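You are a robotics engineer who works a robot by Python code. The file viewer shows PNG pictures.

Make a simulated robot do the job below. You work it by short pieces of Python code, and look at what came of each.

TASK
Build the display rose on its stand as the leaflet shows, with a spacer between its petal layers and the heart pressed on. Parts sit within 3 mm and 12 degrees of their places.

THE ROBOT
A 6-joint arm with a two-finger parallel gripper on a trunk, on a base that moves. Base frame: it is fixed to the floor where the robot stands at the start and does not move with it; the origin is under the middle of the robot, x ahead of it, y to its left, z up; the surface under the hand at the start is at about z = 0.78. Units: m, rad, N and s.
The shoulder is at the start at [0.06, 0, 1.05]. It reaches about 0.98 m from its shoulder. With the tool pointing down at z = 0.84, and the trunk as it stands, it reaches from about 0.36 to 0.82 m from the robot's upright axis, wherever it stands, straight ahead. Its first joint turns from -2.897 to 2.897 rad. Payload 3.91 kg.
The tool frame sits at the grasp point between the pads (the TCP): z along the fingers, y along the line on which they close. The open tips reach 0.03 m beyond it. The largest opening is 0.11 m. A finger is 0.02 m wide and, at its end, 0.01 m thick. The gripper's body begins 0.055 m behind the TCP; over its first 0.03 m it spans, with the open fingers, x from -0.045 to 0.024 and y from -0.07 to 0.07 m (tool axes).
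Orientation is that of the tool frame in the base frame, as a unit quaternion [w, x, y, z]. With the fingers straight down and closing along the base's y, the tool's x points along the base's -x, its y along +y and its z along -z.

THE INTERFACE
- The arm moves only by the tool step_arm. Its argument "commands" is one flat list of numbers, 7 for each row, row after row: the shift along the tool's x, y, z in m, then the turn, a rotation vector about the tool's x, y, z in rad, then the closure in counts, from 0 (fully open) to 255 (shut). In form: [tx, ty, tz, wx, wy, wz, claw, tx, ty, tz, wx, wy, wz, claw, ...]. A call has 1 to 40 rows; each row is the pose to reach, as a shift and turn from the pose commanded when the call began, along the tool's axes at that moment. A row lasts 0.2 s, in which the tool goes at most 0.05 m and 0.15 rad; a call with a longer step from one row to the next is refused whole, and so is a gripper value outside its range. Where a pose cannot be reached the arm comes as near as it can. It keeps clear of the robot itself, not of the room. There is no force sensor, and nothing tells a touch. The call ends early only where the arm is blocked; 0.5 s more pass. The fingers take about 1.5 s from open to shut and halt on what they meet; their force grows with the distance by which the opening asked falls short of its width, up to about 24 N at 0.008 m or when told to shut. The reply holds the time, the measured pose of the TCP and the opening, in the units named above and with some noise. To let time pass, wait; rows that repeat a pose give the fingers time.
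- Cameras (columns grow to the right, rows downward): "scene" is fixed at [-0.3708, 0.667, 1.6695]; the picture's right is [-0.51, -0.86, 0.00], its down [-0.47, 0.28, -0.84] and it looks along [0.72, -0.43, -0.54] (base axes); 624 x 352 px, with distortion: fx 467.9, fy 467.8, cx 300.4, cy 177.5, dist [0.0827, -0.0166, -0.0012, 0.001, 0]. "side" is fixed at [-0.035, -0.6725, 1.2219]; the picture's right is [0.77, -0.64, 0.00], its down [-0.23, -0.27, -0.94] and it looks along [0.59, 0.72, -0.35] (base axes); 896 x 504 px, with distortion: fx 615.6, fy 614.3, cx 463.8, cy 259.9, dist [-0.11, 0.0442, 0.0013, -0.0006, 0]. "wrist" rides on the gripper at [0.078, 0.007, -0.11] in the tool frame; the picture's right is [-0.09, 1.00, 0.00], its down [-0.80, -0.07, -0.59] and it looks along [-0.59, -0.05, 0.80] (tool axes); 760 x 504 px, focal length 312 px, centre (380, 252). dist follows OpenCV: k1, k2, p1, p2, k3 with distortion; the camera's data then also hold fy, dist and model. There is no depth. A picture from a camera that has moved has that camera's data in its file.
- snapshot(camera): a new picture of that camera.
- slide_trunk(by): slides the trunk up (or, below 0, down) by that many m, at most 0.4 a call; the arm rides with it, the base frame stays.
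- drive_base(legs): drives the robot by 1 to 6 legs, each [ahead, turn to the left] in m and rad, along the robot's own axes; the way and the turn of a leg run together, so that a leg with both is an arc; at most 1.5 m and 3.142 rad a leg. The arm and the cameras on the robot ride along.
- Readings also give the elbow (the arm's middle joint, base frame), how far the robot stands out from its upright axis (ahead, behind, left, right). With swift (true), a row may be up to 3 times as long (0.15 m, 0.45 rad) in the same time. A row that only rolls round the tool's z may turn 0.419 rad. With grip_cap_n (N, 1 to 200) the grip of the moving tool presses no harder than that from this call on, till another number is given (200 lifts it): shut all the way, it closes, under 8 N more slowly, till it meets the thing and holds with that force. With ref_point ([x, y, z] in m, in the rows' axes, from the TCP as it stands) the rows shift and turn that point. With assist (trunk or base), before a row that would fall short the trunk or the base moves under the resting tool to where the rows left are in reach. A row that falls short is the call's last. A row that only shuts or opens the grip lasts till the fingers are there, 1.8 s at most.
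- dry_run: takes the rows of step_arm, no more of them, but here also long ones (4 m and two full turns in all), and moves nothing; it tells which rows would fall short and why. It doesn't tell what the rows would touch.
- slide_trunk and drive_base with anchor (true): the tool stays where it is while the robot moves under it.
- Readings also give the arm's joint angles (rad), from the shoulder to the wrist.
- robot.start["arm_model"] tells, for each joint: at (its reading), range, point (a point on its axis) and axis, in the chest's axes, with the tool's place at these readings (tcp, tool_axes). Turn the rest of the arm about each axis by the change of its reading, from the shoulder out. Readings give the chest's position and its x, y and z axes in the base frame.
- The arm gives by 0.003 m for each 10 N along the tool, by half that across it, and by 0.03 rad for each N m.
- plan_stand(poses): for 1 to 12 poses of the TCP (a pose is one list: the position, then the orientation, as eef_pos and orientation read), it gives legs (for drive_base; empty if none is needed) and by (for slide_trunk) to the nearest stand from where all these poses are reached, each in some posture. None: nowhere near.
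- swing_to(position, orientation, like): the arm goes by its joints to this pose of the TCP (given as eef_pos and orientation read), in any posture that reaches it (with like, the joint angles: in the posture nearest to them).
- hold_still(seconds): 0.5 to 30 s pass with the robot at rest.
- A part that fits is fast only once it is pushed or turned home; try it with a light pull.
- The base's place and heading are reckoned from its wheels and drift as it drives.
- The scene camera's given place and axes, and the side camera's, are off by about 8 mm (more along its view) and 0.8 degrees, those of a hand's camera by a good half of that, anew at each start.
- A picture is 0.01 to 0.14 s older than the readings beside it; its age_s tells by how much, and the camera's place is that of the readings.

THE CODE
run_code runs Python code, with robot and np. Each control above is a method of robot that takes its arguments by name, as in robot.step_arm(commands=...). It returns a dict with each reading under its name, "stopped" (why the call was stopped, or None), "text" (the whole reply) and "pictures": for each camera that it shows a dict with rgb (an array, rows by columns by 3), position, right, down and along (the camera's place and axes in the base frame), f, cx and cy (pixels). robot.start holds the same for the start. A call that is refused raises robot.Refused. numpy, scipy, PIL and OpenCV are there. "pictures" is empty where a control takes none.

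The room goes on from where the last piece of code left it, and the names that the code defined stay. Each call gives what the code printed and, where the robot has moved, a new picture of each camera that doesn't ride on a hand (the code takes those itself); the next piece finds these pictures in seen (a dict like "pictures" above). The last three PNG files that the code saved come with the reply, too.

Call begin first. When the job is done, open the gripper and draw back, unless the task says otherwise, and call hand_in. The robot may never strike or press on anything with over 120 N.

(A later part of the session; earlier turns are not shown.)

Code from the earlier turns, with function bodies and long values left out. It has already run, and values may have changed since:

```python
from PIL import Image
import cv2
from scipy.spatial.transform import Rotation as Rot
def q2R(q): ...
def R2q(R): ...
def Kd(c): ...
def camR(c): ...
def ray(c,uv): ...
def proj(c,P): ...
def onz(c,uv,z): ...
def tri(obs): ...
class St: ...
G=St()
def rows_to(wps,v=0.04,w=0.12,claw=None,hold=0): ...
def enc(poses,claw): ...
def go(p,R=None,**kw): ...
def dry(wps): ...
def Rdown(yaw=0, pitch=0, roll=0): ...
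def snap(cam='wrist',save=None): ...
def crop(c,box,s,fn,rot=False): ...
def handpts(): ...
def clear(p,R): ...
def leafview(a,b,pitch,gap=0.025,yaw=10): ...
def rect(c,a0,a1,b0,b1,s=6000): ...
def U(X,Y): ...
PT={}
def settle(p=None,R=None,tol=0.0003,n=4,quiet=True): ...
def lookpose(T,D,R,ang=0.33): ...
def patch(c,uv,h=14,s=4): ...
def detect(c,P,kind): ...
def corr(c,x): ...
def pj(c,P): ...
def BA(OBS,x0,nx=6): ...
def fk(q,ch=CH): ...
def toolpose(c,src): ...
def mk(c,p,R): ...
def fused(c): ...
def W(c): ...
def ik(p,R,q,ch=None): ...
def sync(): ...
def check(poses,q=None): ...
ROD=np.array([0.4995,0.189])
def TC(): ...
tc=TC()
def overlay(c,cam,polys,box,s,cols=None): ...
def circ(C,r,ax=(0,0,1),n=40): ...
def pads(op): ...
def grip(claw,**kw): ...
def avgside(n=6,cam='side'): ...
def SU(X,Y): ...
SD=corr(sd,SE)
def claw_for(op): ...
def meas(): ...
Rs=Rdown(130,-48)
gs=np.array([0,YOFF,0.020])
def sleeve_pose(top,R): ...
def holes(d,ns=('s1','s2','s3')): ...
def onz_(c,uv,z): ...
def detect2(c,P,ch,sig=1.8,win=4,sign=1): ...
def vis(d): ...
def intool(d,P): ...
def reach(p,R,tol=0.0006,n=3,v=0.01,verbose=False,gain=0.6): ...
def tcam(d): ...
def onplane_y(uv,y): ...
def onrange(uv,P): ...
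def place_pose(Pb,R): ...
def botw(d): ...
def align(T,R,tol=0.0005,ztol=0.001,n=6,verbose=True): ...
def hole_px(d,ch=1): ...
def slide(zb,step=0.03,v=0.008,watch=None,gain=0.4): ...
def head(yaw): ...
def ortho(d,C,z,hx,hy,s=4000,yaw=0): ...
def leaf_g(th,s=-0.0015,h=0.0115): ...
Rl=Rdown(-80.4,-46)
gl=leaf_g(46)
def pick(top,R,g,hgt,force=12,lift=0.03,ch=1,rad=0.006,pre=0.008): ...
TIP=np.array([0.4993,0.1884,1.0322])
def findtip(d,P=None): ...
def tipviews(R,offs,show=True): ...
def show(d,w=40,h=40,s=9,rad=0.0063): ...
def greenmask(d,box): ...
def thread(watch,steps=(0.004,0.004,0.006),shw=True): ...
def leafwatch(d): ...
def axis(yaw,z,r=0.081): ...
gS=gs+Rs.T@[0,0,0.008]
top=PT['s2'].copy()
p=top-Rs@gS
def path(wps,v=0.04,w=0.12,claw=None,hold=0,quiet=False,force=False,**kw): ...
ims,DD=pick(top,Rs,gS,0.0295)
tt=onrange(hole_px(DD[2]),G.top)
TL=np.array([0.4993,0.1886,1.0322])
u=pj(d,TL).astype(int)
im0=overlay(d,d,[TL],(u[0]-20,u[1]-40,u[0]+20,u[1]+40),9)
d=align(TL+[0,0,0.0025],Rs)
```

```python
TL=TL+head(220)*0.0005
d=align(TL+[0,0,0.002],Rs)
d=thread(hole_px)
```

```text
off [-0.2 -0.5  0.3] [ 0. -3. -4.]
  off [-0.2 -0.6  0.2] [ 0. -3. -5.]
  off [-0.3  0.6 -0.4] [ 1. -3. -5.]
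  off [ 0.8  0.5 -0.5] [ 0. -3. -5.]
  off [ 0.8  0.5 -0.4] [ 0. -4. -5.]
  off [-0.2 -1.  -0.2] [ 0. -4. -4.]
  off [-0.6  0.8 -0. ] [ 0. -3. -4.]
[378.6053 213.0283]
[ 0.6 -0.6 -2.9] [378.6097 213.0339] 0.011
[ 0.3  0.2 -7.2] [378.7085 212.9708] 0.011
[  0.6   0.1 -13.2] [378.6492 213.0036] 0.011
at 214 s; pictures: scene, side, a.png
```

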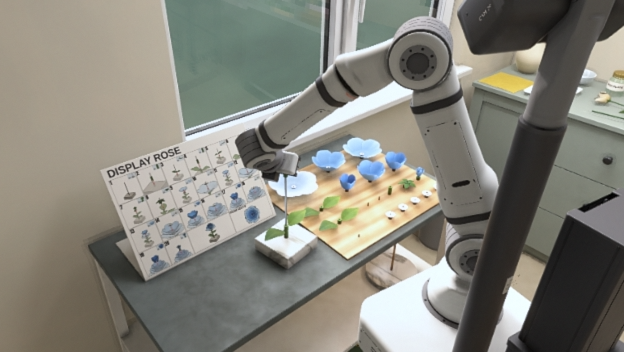

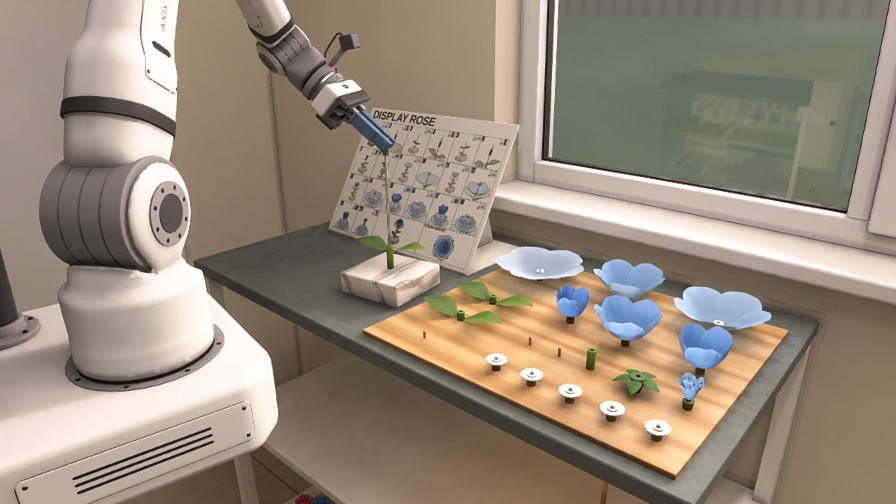

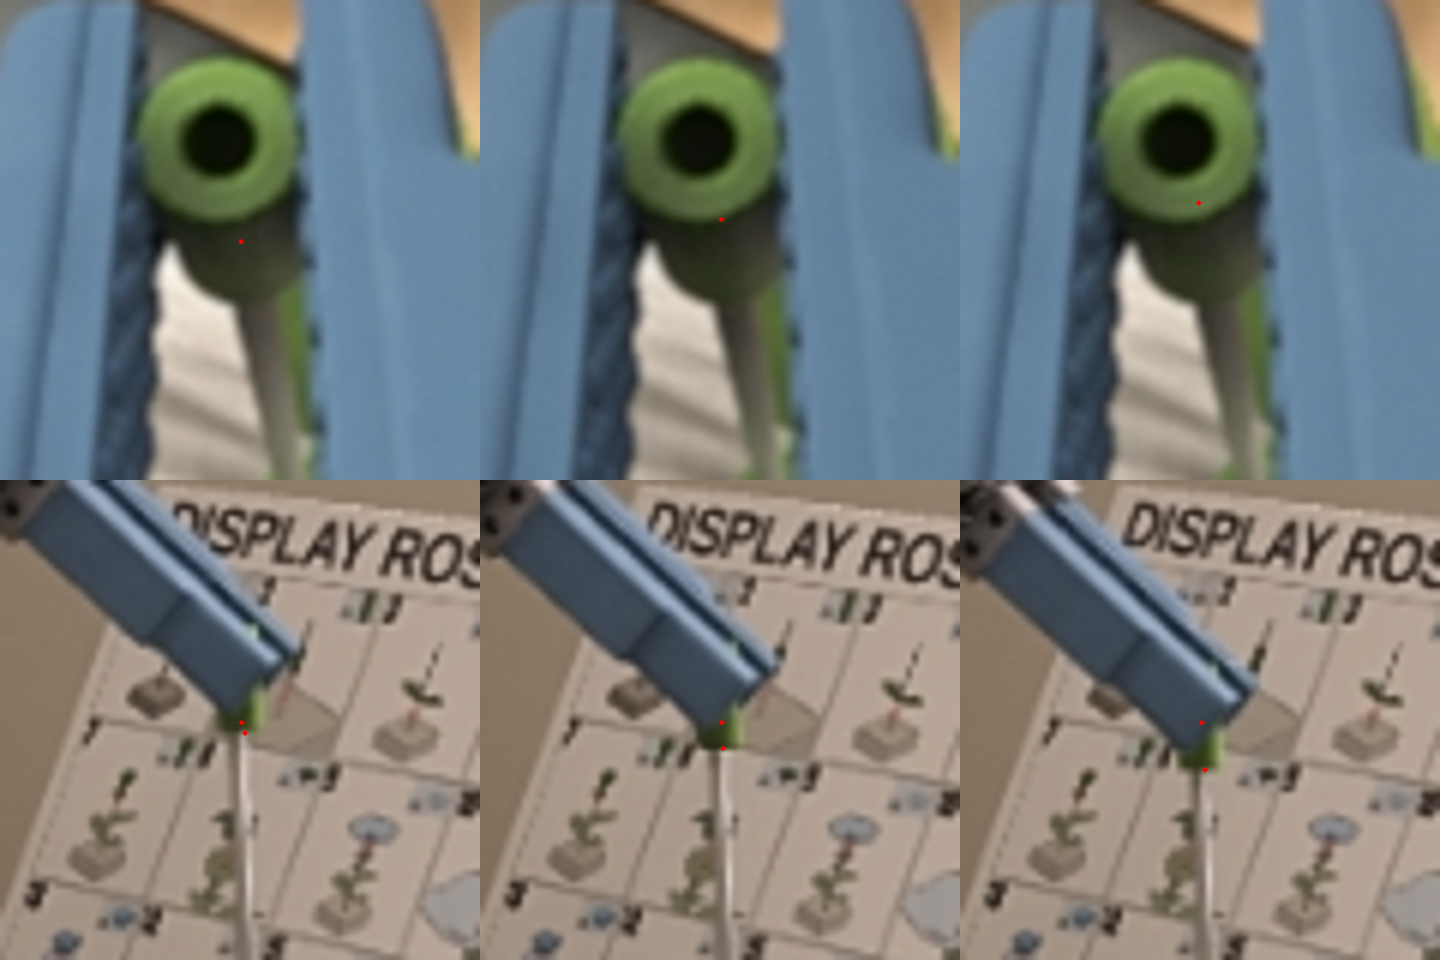

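```python
d=slide(0.868,gain=0.15)
d=slide(0.861,v=0.003,gain=0)
s1_=avgside(3)
print(grip(200))
path([(G.p+[0,0,0.015],None,0.008),(G.p+head(130)*0.035+[0,0,0.06],None,0.015)],hold=1)
d=meas(); s_=avgside(3)
Image.fromarray(np.hstack([overlay(d,d,[axis(-71.8,0.864)],(280,40,480,280),3),overlay(s1_,SD,[np.r_[TL[:2],0.86]],(365,205,415,295),8),overlay(s_,SD,[np.r_[TL[:2],z] for z in(0.847,0.86,0.889)],(340,205,450,295),8)])).save('a.png')
```

```text
z 0.9889 off [-0.1 -0.1] cmd [-0.5  0.7] 0.011 
z 0.9595 off [-0.1  0.1] cmd [-0.5  0.7] 0.011 
z 0.9287 off [0.1 0.4] cmd [-0.5  0.7] 0.011 
z 0.8998 off [0.  0.3] cmd [-0.5  0.6] 0.011 
z 0.8695 off [-0.3 -0.2] cmd [-0.5  0.6] 0.011 
z 0.8683 off [ 0.2 -0.2] cmd [-0.5  0.6] 0.011 
z 0.8618 off [-0.  0.] cmd [-0.5  0.6] 0.011 
0.0242
at [0.4668 0.2272 0.9572] err mm [ 0.5 -0.2 -0.1] rot [-0.001  0.005  0.007] open 0.0242 t 223.9
at 224 s; pictures: scene, side, a.png
```

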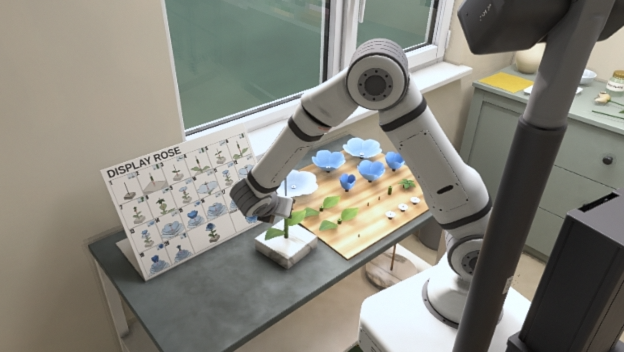

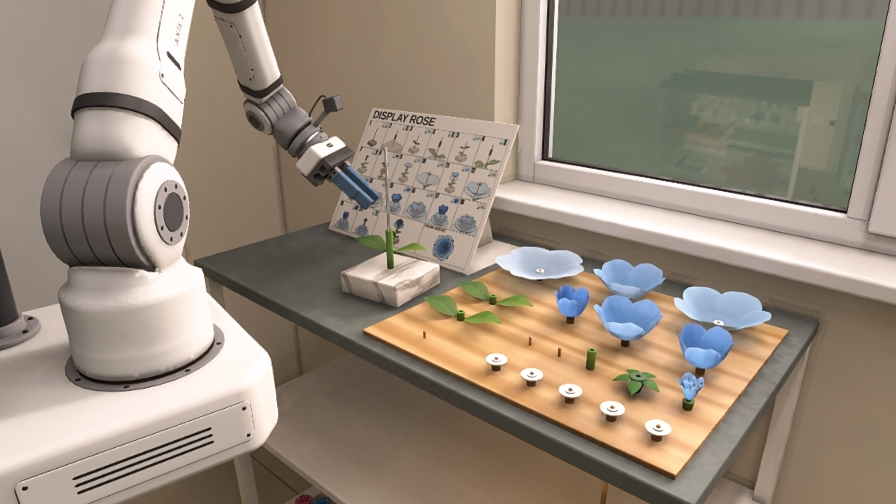

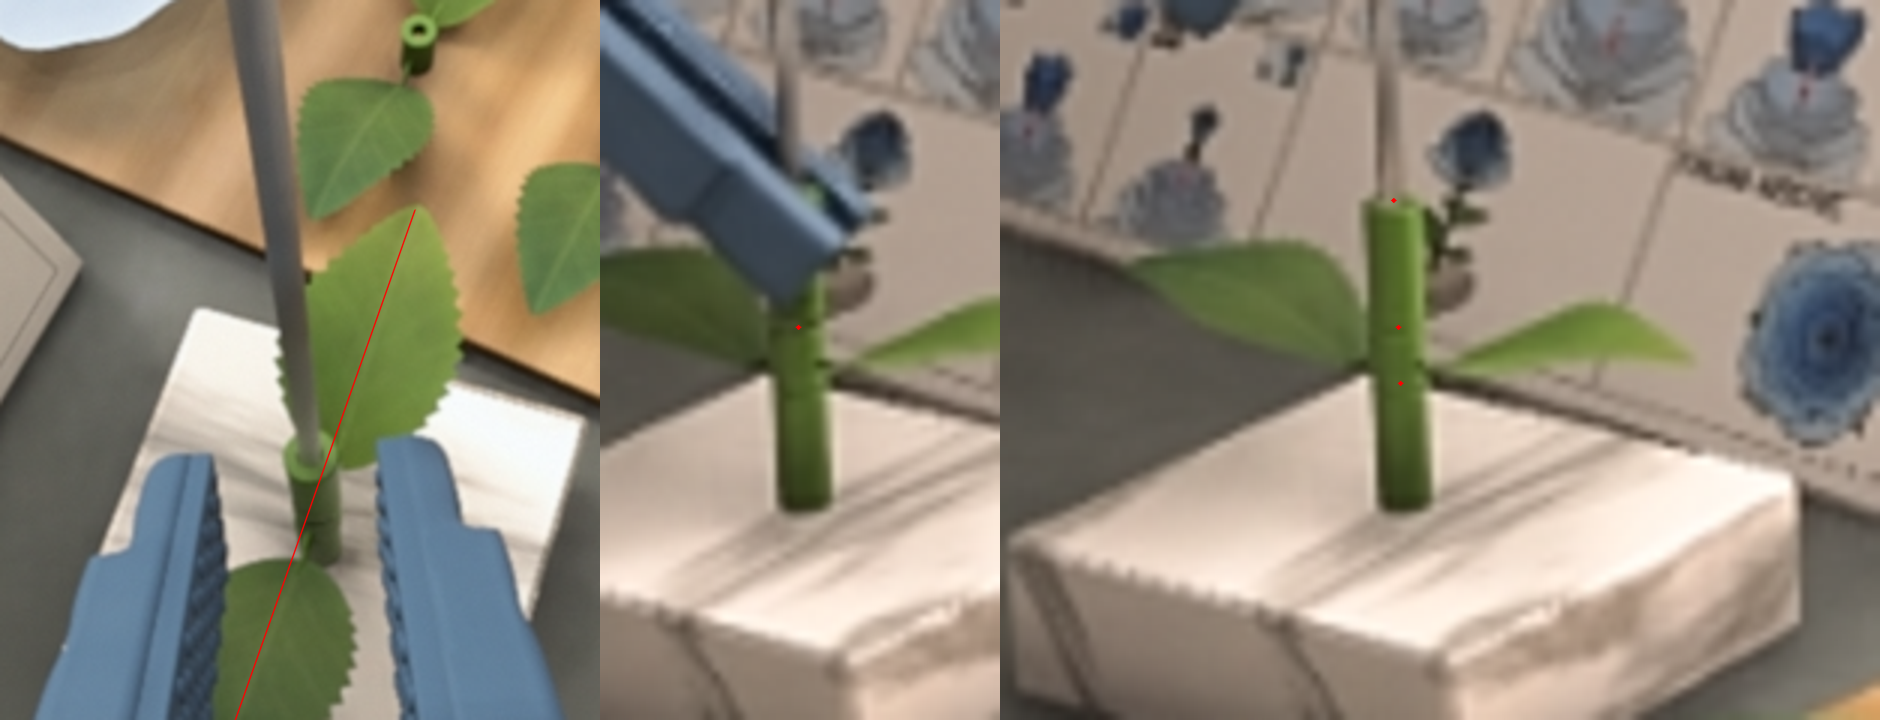

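```python
top=PT['l2'].copy(); top[2]=0.8005; p=top-Rl@gl
path([(G.p+[0,0,0.17],None),([0.5,0.05,1.13],Rdown(40,0))],quiet=True)
path([([0.52,-0.05,1.0],Rdown(-40,-20)),(p+[0,0,0.07],Rl),(p+[0,0,0.03],Rl,0.015)],hold=1)
d=reach(p+[0,0,0.03],Rl,n=1)
ims,DD=pick(top,Rl,gl,0.0145)
Image.fromarray(np.hstack(ims)).save('a.png')
print([leafwatch(x) for x in DD])
```

```text
at [ 0.5107 -0.0119  0.847 ] err mm [ 0.1 -0.5 -1. ] rot [0.005 0.005 0.003] open 0.0242 t 233.6
  grasp err tool [ 0.4 -0.4  0.9] world [-0.6  0.8 -0.3]
closed to 0.0119
opening 0.0117
[array([379.0117, 213.5061]), array([380.1489, 214.5234]), array([nan, nan])]
[(373.7, 127.8, 60, 8492), (375.0, 128.8, 61, 8424), (375.1, 127.9, 62, 8535)]
at 240 s; pictures: scene, side, a.png
```

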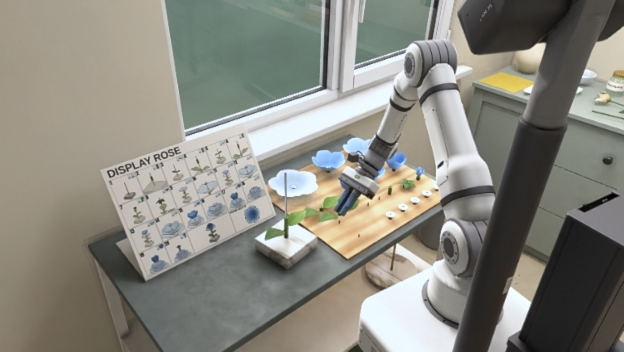

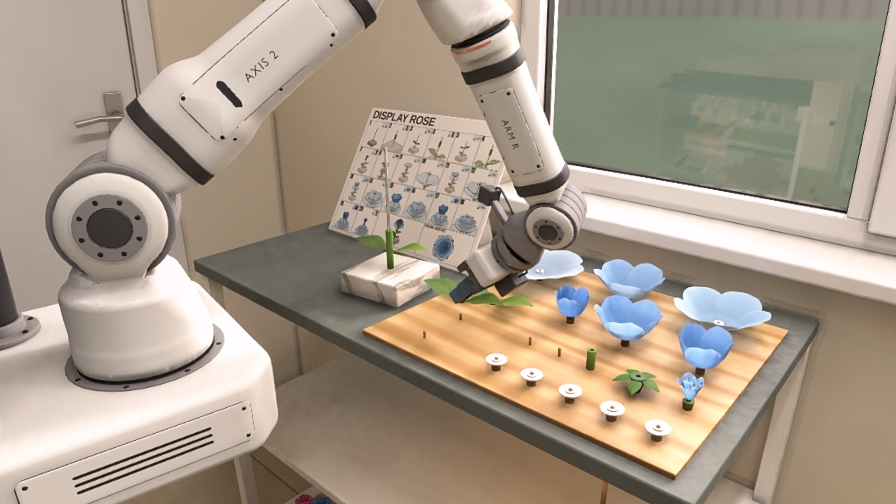

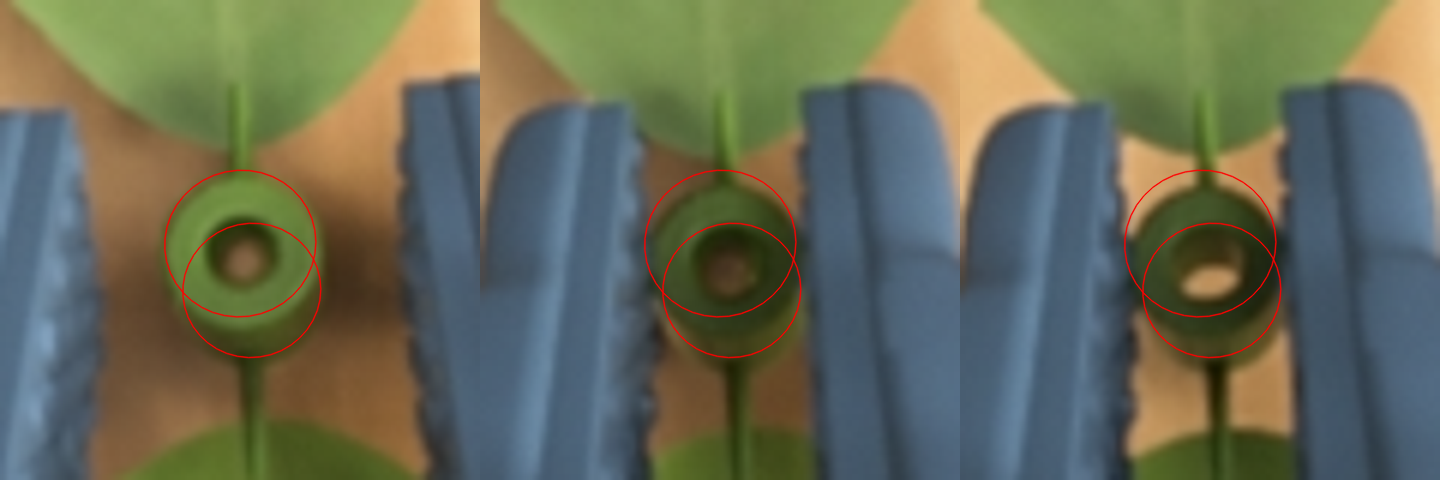

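```python
u=pj(tc,G.top).astype(int); box=np.array([u[0]-40,u[1]-40])
G.bot=onrange(box+np.array([255,299])/6,G.bot); G.top=G.bot+G.up*0.012; print(G.bot)
def align(T,R,tol=0.0006,ztol=0.001,n=5,verbose=True):
    B=[]
    for i in range(n+1):
        d=meas(); e=T-botw(d); er=Rot.from_matrix(R@d['tR'].T).as_rotvec()
        if verbose: print('  off',(e*1000).round(1),(er*1000).round(0))
        cb=G.p+G.R@G.bot
        if np.linalg.norm(e)<0.004: B.append(botw(d)-cb)
        bias=np.mean(B,0) if B else botw(d)-cb
        if (np.linalg.norm(e[:2])<tol and abs(e[2])<ztol and np.linalg.norm(er)<0.01 and i>0) or i==n:
            return d
        dR=Rot.from_rotvec(er*(0.6 if np.linalg.norm(er)>0.007 else 0)).as_matrix(); Rn=dR@G.R
        tgt=T-bias-Rn@G.bot
        if np.linalg.norm(tgt-G.p)<0.0012: path([(tgt+[0,0,0.002],Rn),(tgt,Rn)],v=0.01,hold=1,quiet=True)
        else: go(tgt,Rn,v=0.01,hold=1,quiet=True)
Rp=Rdown(-11.8,-46)
pf=place_pose(np.r_[ROD,0.888],Rp); print(clear(pf,Rp))
bad,Q=check(rows_to([(G.p+[0,0,0.26],None),(place_pose(TIP+[0,0,0.05],Rp),Rp),(pf,Rp)])[0]); print(bad,Q.min(0),Q.max(0))
path([(G.p+[0,0,0.26],None),(place_pose(TIP+[0,0,0.05],Rp),Rp)],hold=1)
def tipviews(R,offs):
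    ims=[];ds=[]
    for off in offs:
        go(place_pose(TL+off,R),R,v=0.02,hold=1,quiet=True); d=meas(); ds.append(d)
        ims.append(tipimg(d))
    return ds,np.hstack(ims)
def tipimg(d,z=None):
    # top view of the plane of the tip, base x up, base y left; ticks 1 mm
    im=ortho(d,TL,TL[2] if z is None else z,0.008,0.008,25000,0).copy()
    for k in range(-3,4): cv2.circle(im,(200+25*k,200),1,(255,0,0),-1); cv2.circle(im,(200,200+25*k),1,(255,0,0),-1)
    return im
TL=np.array([0.4991,0.1886,1.0322]); sv=head(-11.8+90)
ds,im=tipviews(Rp,[sv*0.048+[0,0,0.02],sv*0.055+[0,0,0.015],-sv*0.04+[0,0,0.02],-sv*0.047+[0,0,0.015]])
Image.fromarray(im).save('a.png')
```

```text
[-0.0114  0.0004  0.0336]
(np.float64(0.025), np.float64(0.038), np.float64(0.891))
None [-0.2542  0.3286  0.      1.3344  0.3251  1.068   0.3292] [0.319  0.8417 0.     1.9392 0.81   1.9249 0.8494]
at [0.5151 0.1847 1.1137] err mm [ 2.1 -0.1 -0.6] rot [0.003 0.003 0.007] open 0.0117 t 244.0
at 249 s; pictures: scene, side, a.png
```

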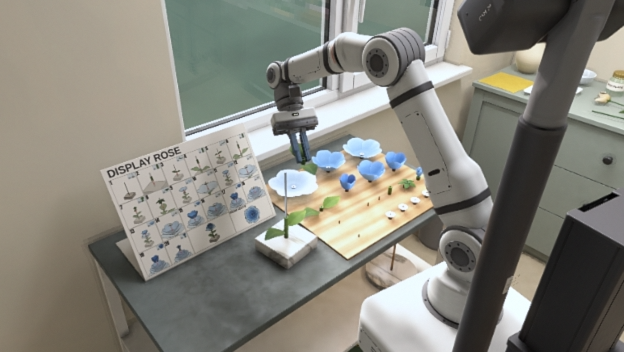

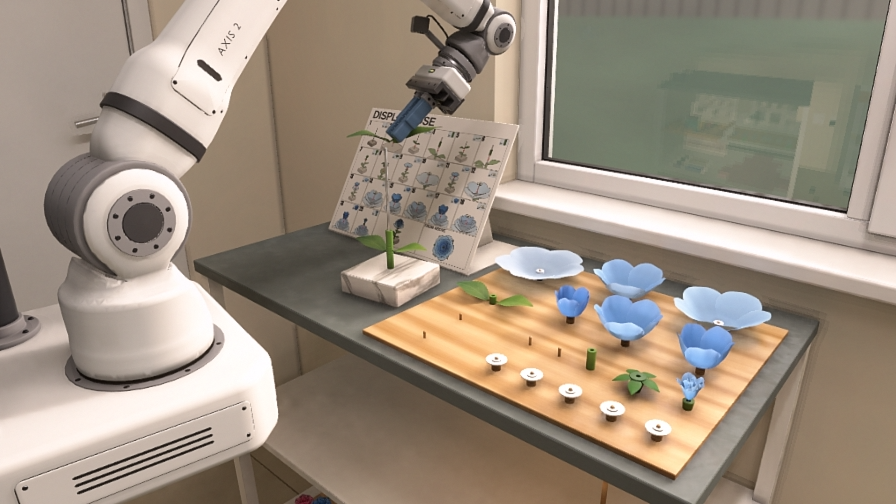

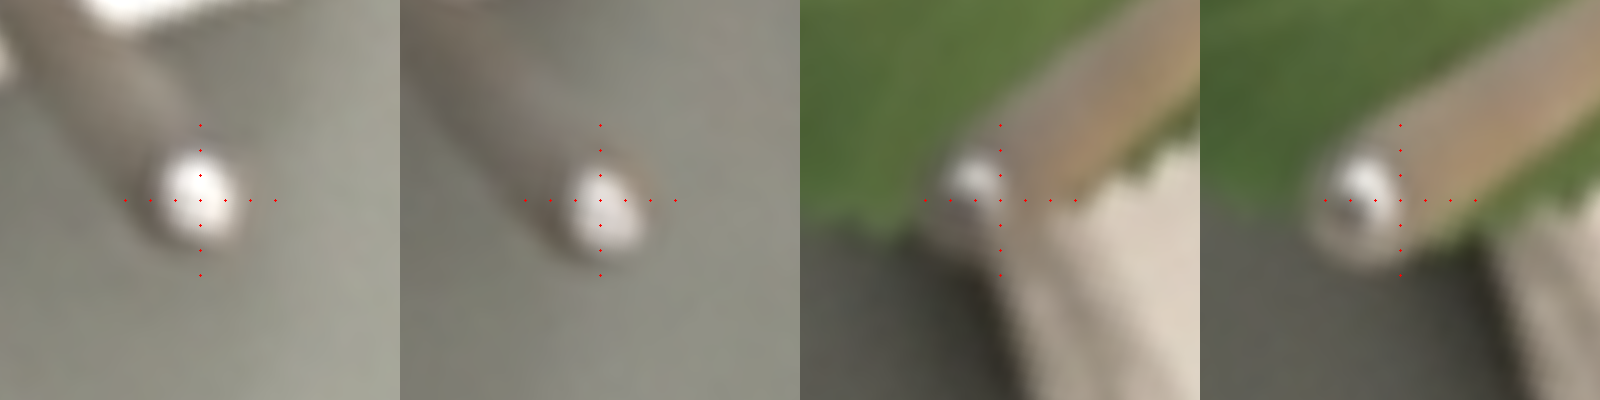

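```python
def tiptri(ds,offs):
    obs=[(d,pj(d,TL+np.array([o[0],o[1],0])/1000)) for d,o in zip(ds,offs)]
    return tri(obs)
P,e=tiptri(ds,[(0.2,0),(-0.5,-0.3),(0,1.0),(0,1.4)]); print(P,e)
TL=np.array([0.4993,0.1892,1.0335])
go(place_pose(TL+[0,0,0.015],Rp),Rp,v=0.02,hold=1,quiet=True)
d=align(TL+[0,0,0.008],Rp,tol=0.001,n=2,verbose=False)
d=align(TL+[0,0,0.002],Rp)
Image.fromarray(show(d)).save('a.png')
```

```text
[0.4997 0.1891 1.0347] [0.0004 0.0003 0.0001 0.0002]
  off [ 0.6  0.1 -6.2] [ 0. -6.  2.]
  off [-1.5  0.9  0.3] [-2. -0.  3.]
  off [ 0.4 -0.1  0.4] [-1. -2.  1.]
at 253 s; pictures: scene, side, a.png
```

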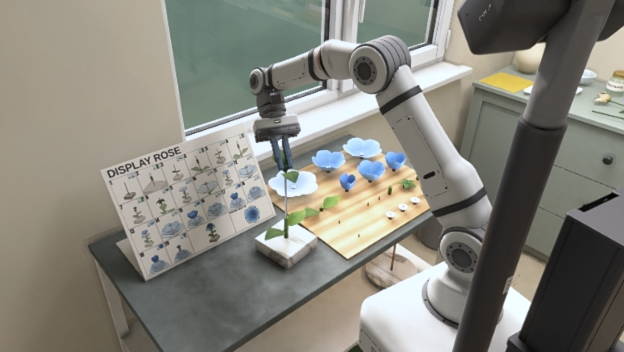

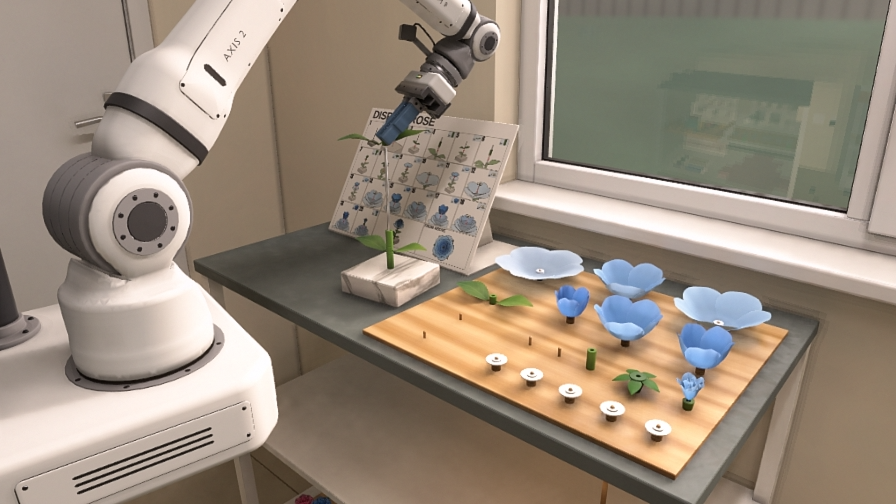

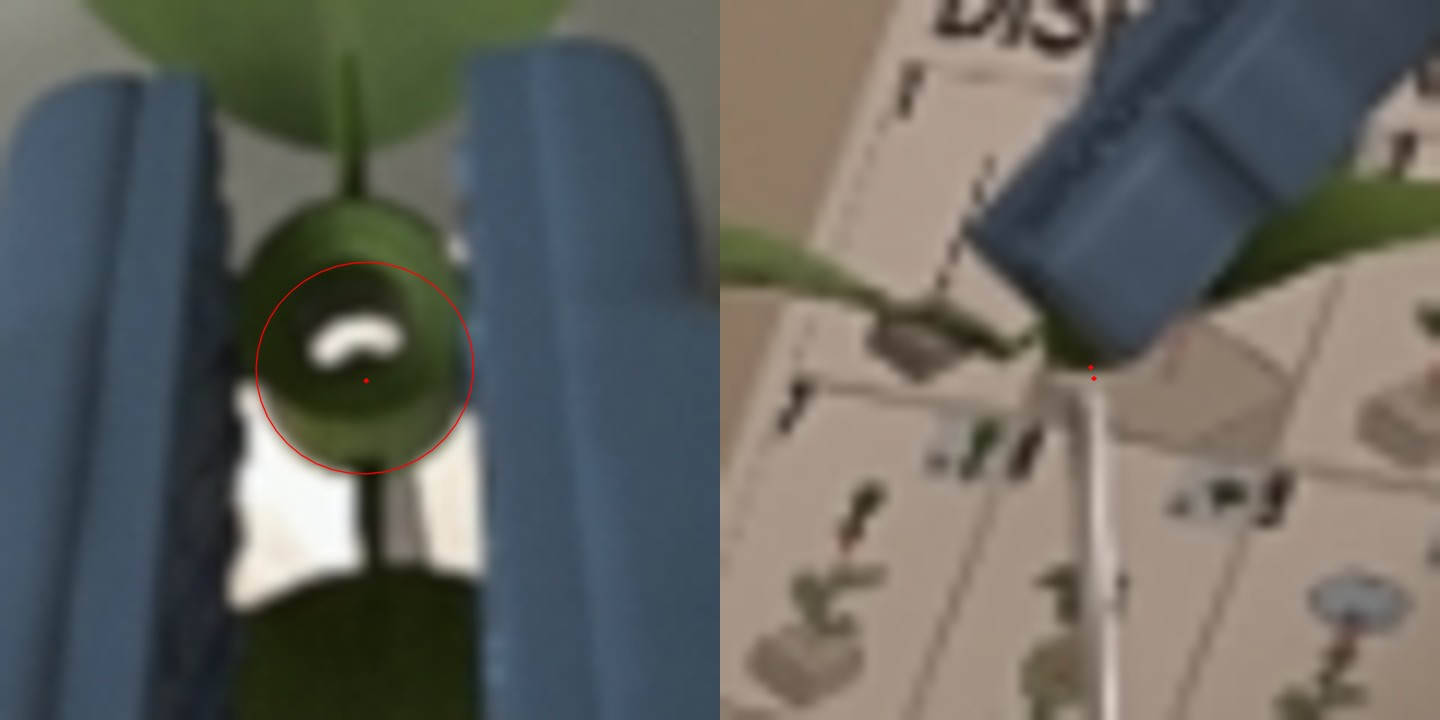

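```python
d=thread(leafwatch,steps=(0.005,0.004,0.006))
```

```text
(374.6, 129.0, 62, 8787)
[-0.2 -0.  -2. ] (374.6, 129.0, 62, 8783) 0.0117
[-1.2  0.5 -7.3] (374.6, 129.0, 62, 8787) 0.0117
[ -1.5   0.6 -13.3] (374.6, 129.0, 62, 8791) 0.0117
at 257 s; pictures: scene, side, a.png
```

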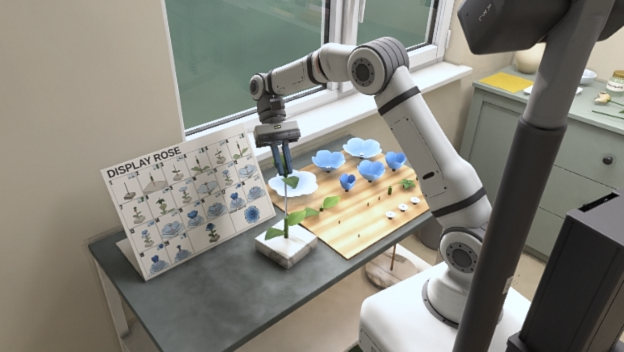

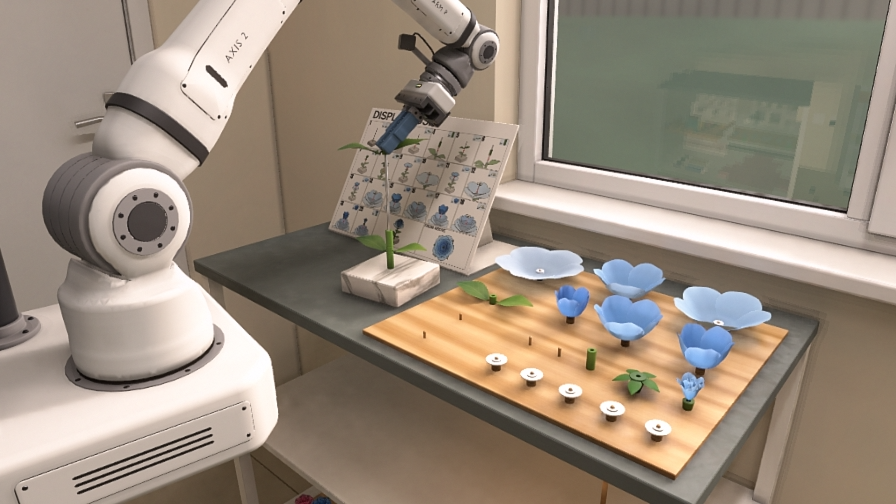

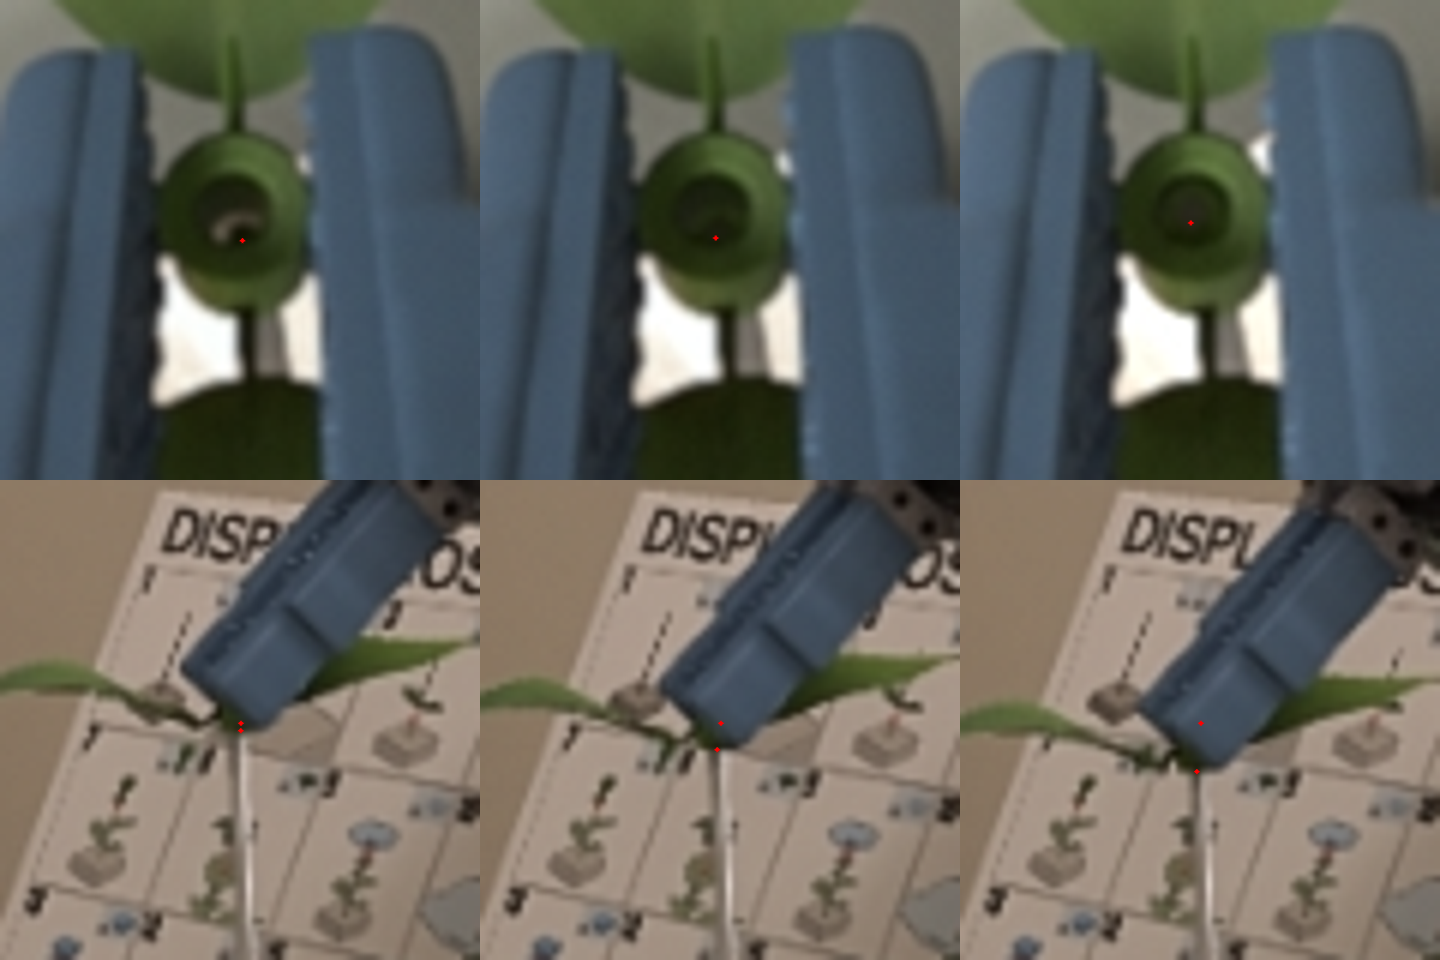

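```python
go(G.p+[0.0005,0,-0.005],v=0.005,quiet=True)
d=slide(0.896,gain=0.15,watch=leafwatch)
d=slide(0.8888,v=0.003,gain=0)
s1_=avgside(3)
print(grip(205))
path([(G.p+[0,0,0.03],None,0.008),(G.p+head(-11.8)*0.015+[0,0,0.08],None,0.02)],hold=1)
d=meas(); s_=avgside(3)
Image.fromarray(np.hstack([overlay(d,d,[axis(-71.8,0.864),axis(-11.8,0.905)],(260,60,500,300),3),overlay(s_,SD,[np.r_[TL[:2],z] for z in(0.847,0.86,0.888,0.901)],(340,195,450,285),8)])).save('a.png')
```

```text
z 0.9864 off [-0.8  0.9] cmd [-1.   1.2] 0.0117 (374.7, 128.9, 62, 8812)
z 0.9568 off [-0.6  0.4] cmd [-0.9  1. ] 0.0117 (375.3, 125.8, 62, 8137)
z 0.9264 off [-0.9  0.6] cmd [-0.8  1. ] 0.0117 (380.9, 128.7, 62, 6433)
z 0.8955 off [-0.8  0.5] cmd [-0.7  0.9] 0.0117 (381.9, 130.3, 62, 6576)
z 0.8885 off [-0.5 -0.1] cmd [-0.7  0.9] 0.0117 
0.0218
at [0.529  0.1832 1.0018] err mm [ 1.  -0.7 -0.9] rot [-0.001  0.009  0.002] open 0.0218 t 266.7
at 267 s; pictures: scene, side, a.png
```

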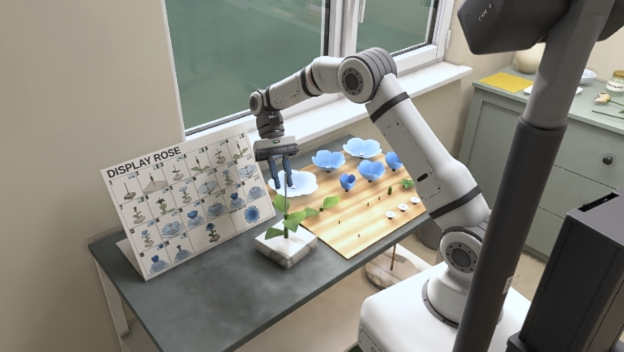

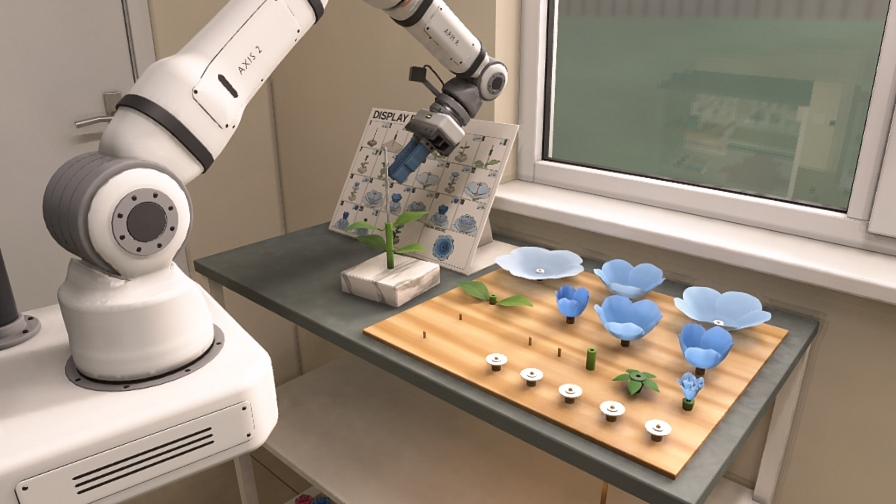

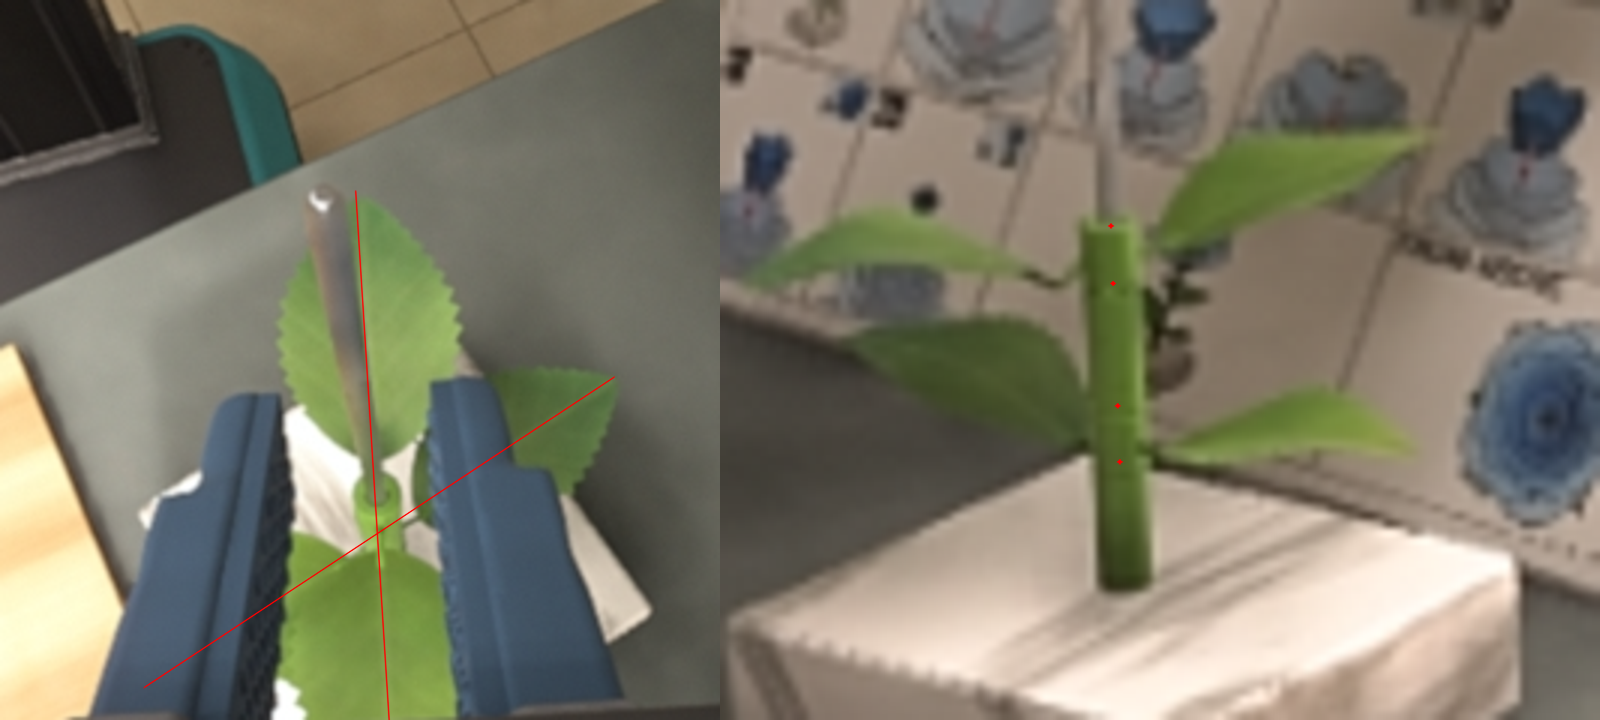

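```python
top=PT['s3'].copy(); top[2]=0.8155; p=top-Rs@gS
path([(G.p+[0,0,0.1],None),([0.55,-0.12,1.05],Rdown(30,0))],claw=200,quiet=True)
path([([0.55,-0.2,0.98],Rs),(p+[0,0,0.04],Rs)],hold=1)
d=reach(p+[0,0,0.04],Rs,n=1)
ims,DD=pick(top,Rs,gS,0.0295)
Image.fromarray(np.hstack(ims)).save('b.png')
assert 0.0105<G.last['opening']<0.0118
tt=onrange(hole_px(DD[2]),G.top); G.top=tt; G.bot=tt-G.up*0.0295
TL=np.array([0.4990,0.1884,1.0322])
path([(G.p+[0,0,0.25],None),(place_pose(TL+[0,0,0.06],Rs),Rs)],hold=1,quiet=True)
ds,im=tipviews(Rs,[[0,0,0.045],[0,0,0.04],head(130)*0.034+[0,0,0.03],head(130)*0.036+[0,0,0.025]])
Image.fromarray(im).save('a.png')
```

```text
at [ 0.5421 -0.2111  0.8609] err mm [ 2.5 -0.3 -2.3] rot [0.003 0.001 0.004] open 0.0239 t 274.2
  grasp err tool [ 0.1 -0.6  0. ] world [0.5 0.3 0.1]
closed to 0.0111
opening 0.0111
[array([377.2857, 211.7021]), array([378.556 , 211.1988]), array([378.4612, 211.0836])]
at 288 s; pictures: scene, side, b.png, a.png
```

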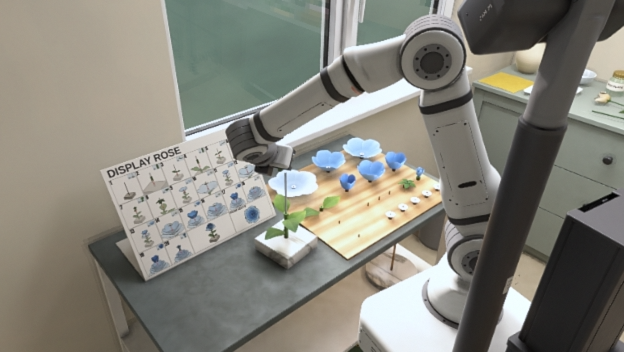

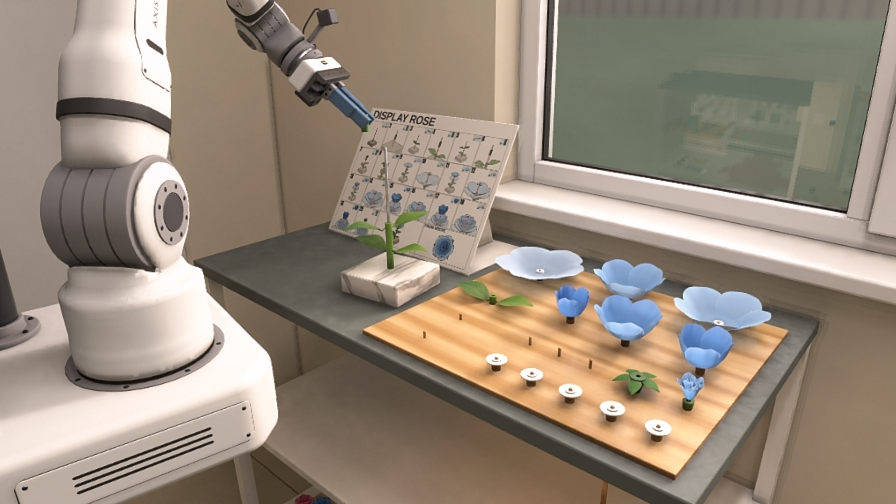

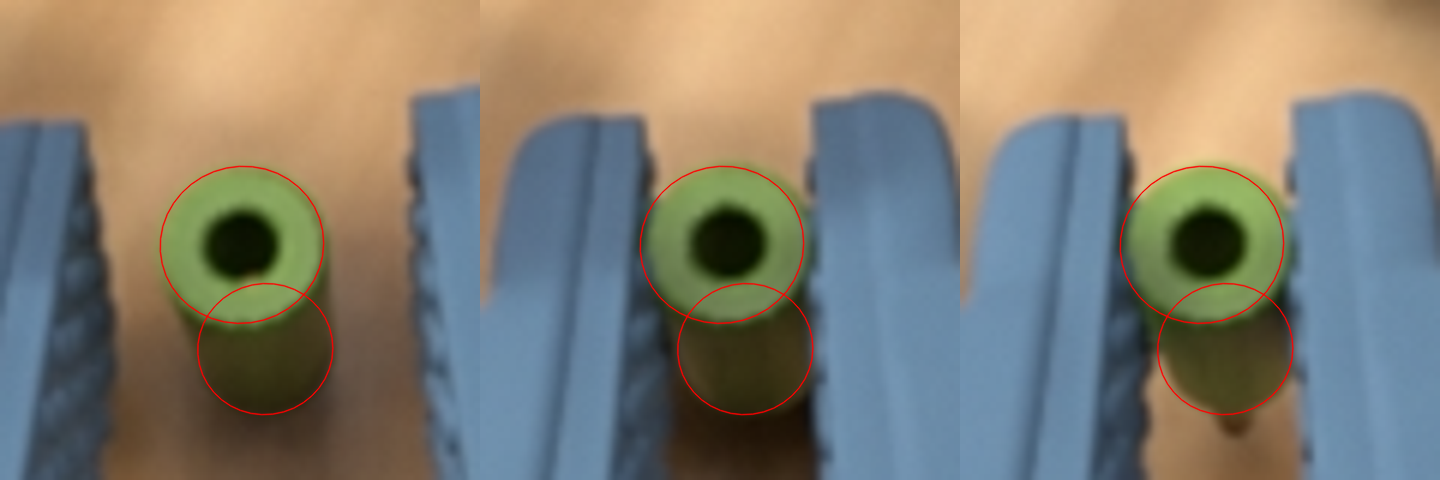

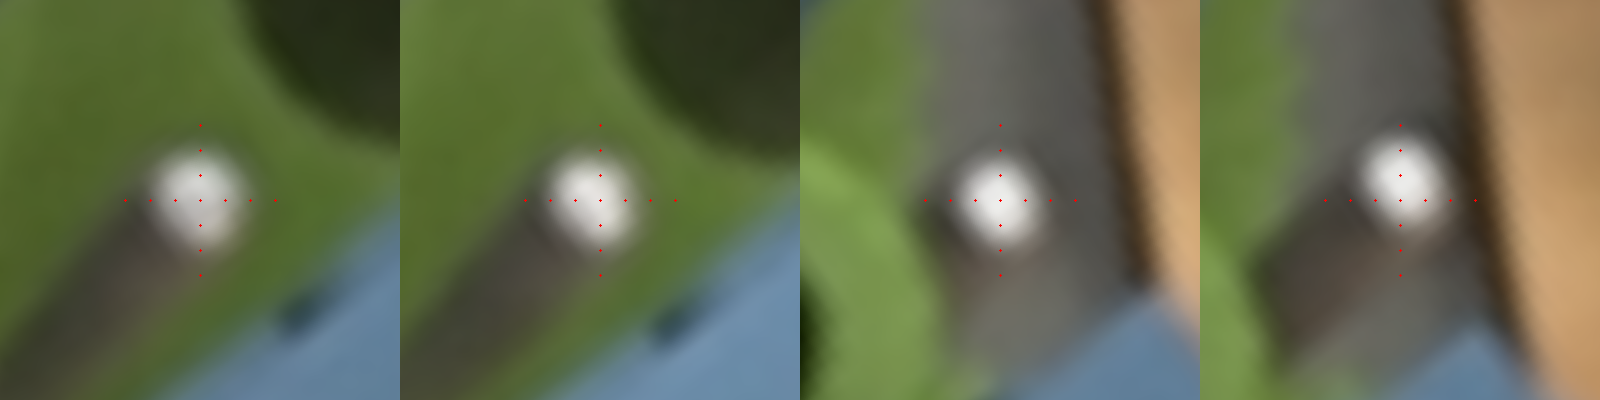

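```python
TL=np.array([0.4992,0.1884,1.0325])
go(place_pose(TL+[0,0,0.015],Rs),Rs,v=0.02,hold=1,quiet=True)
d=align(TL+[0,0,0.008],Rs,tol=0.001,n=2,verbose=False)
d=align(TL+[0,0,0.0025],Rs)
Image.fromarray(show(d)).save('b.png')
d=thread(hole_px,steps=(0.005,0.004,0.005))
```

```text
off [-0.3 -0.5 -5. ] [ 1. -0. -2.]
  off [-0.4  0.4 -1.6] [ 0.  1. -2.]
  off [ 0.5 -0.6  1.2] [ 1. -1. -1.]
  off [ 0.3 -0.5  1.4] [ 1. -0. -2.]
  off [ 0.2 -0.5  1.4] [ 1. -1. -1.]
  off [ 0.1 -0.4  0.1] [ 1. -1. -3.]
[378.5644 210.8488]
[-0.8  0.3 -2.7] [378.5427 210.9077] 0.0111
[-0.7  0.6 -6.8] [378.5401 210.9079] 0.0111
[ -0.7   0.1 -11.1] [378.533  210.9166] 0.0111
at 296 s; pictures: scene, side, b.png, a.png
```

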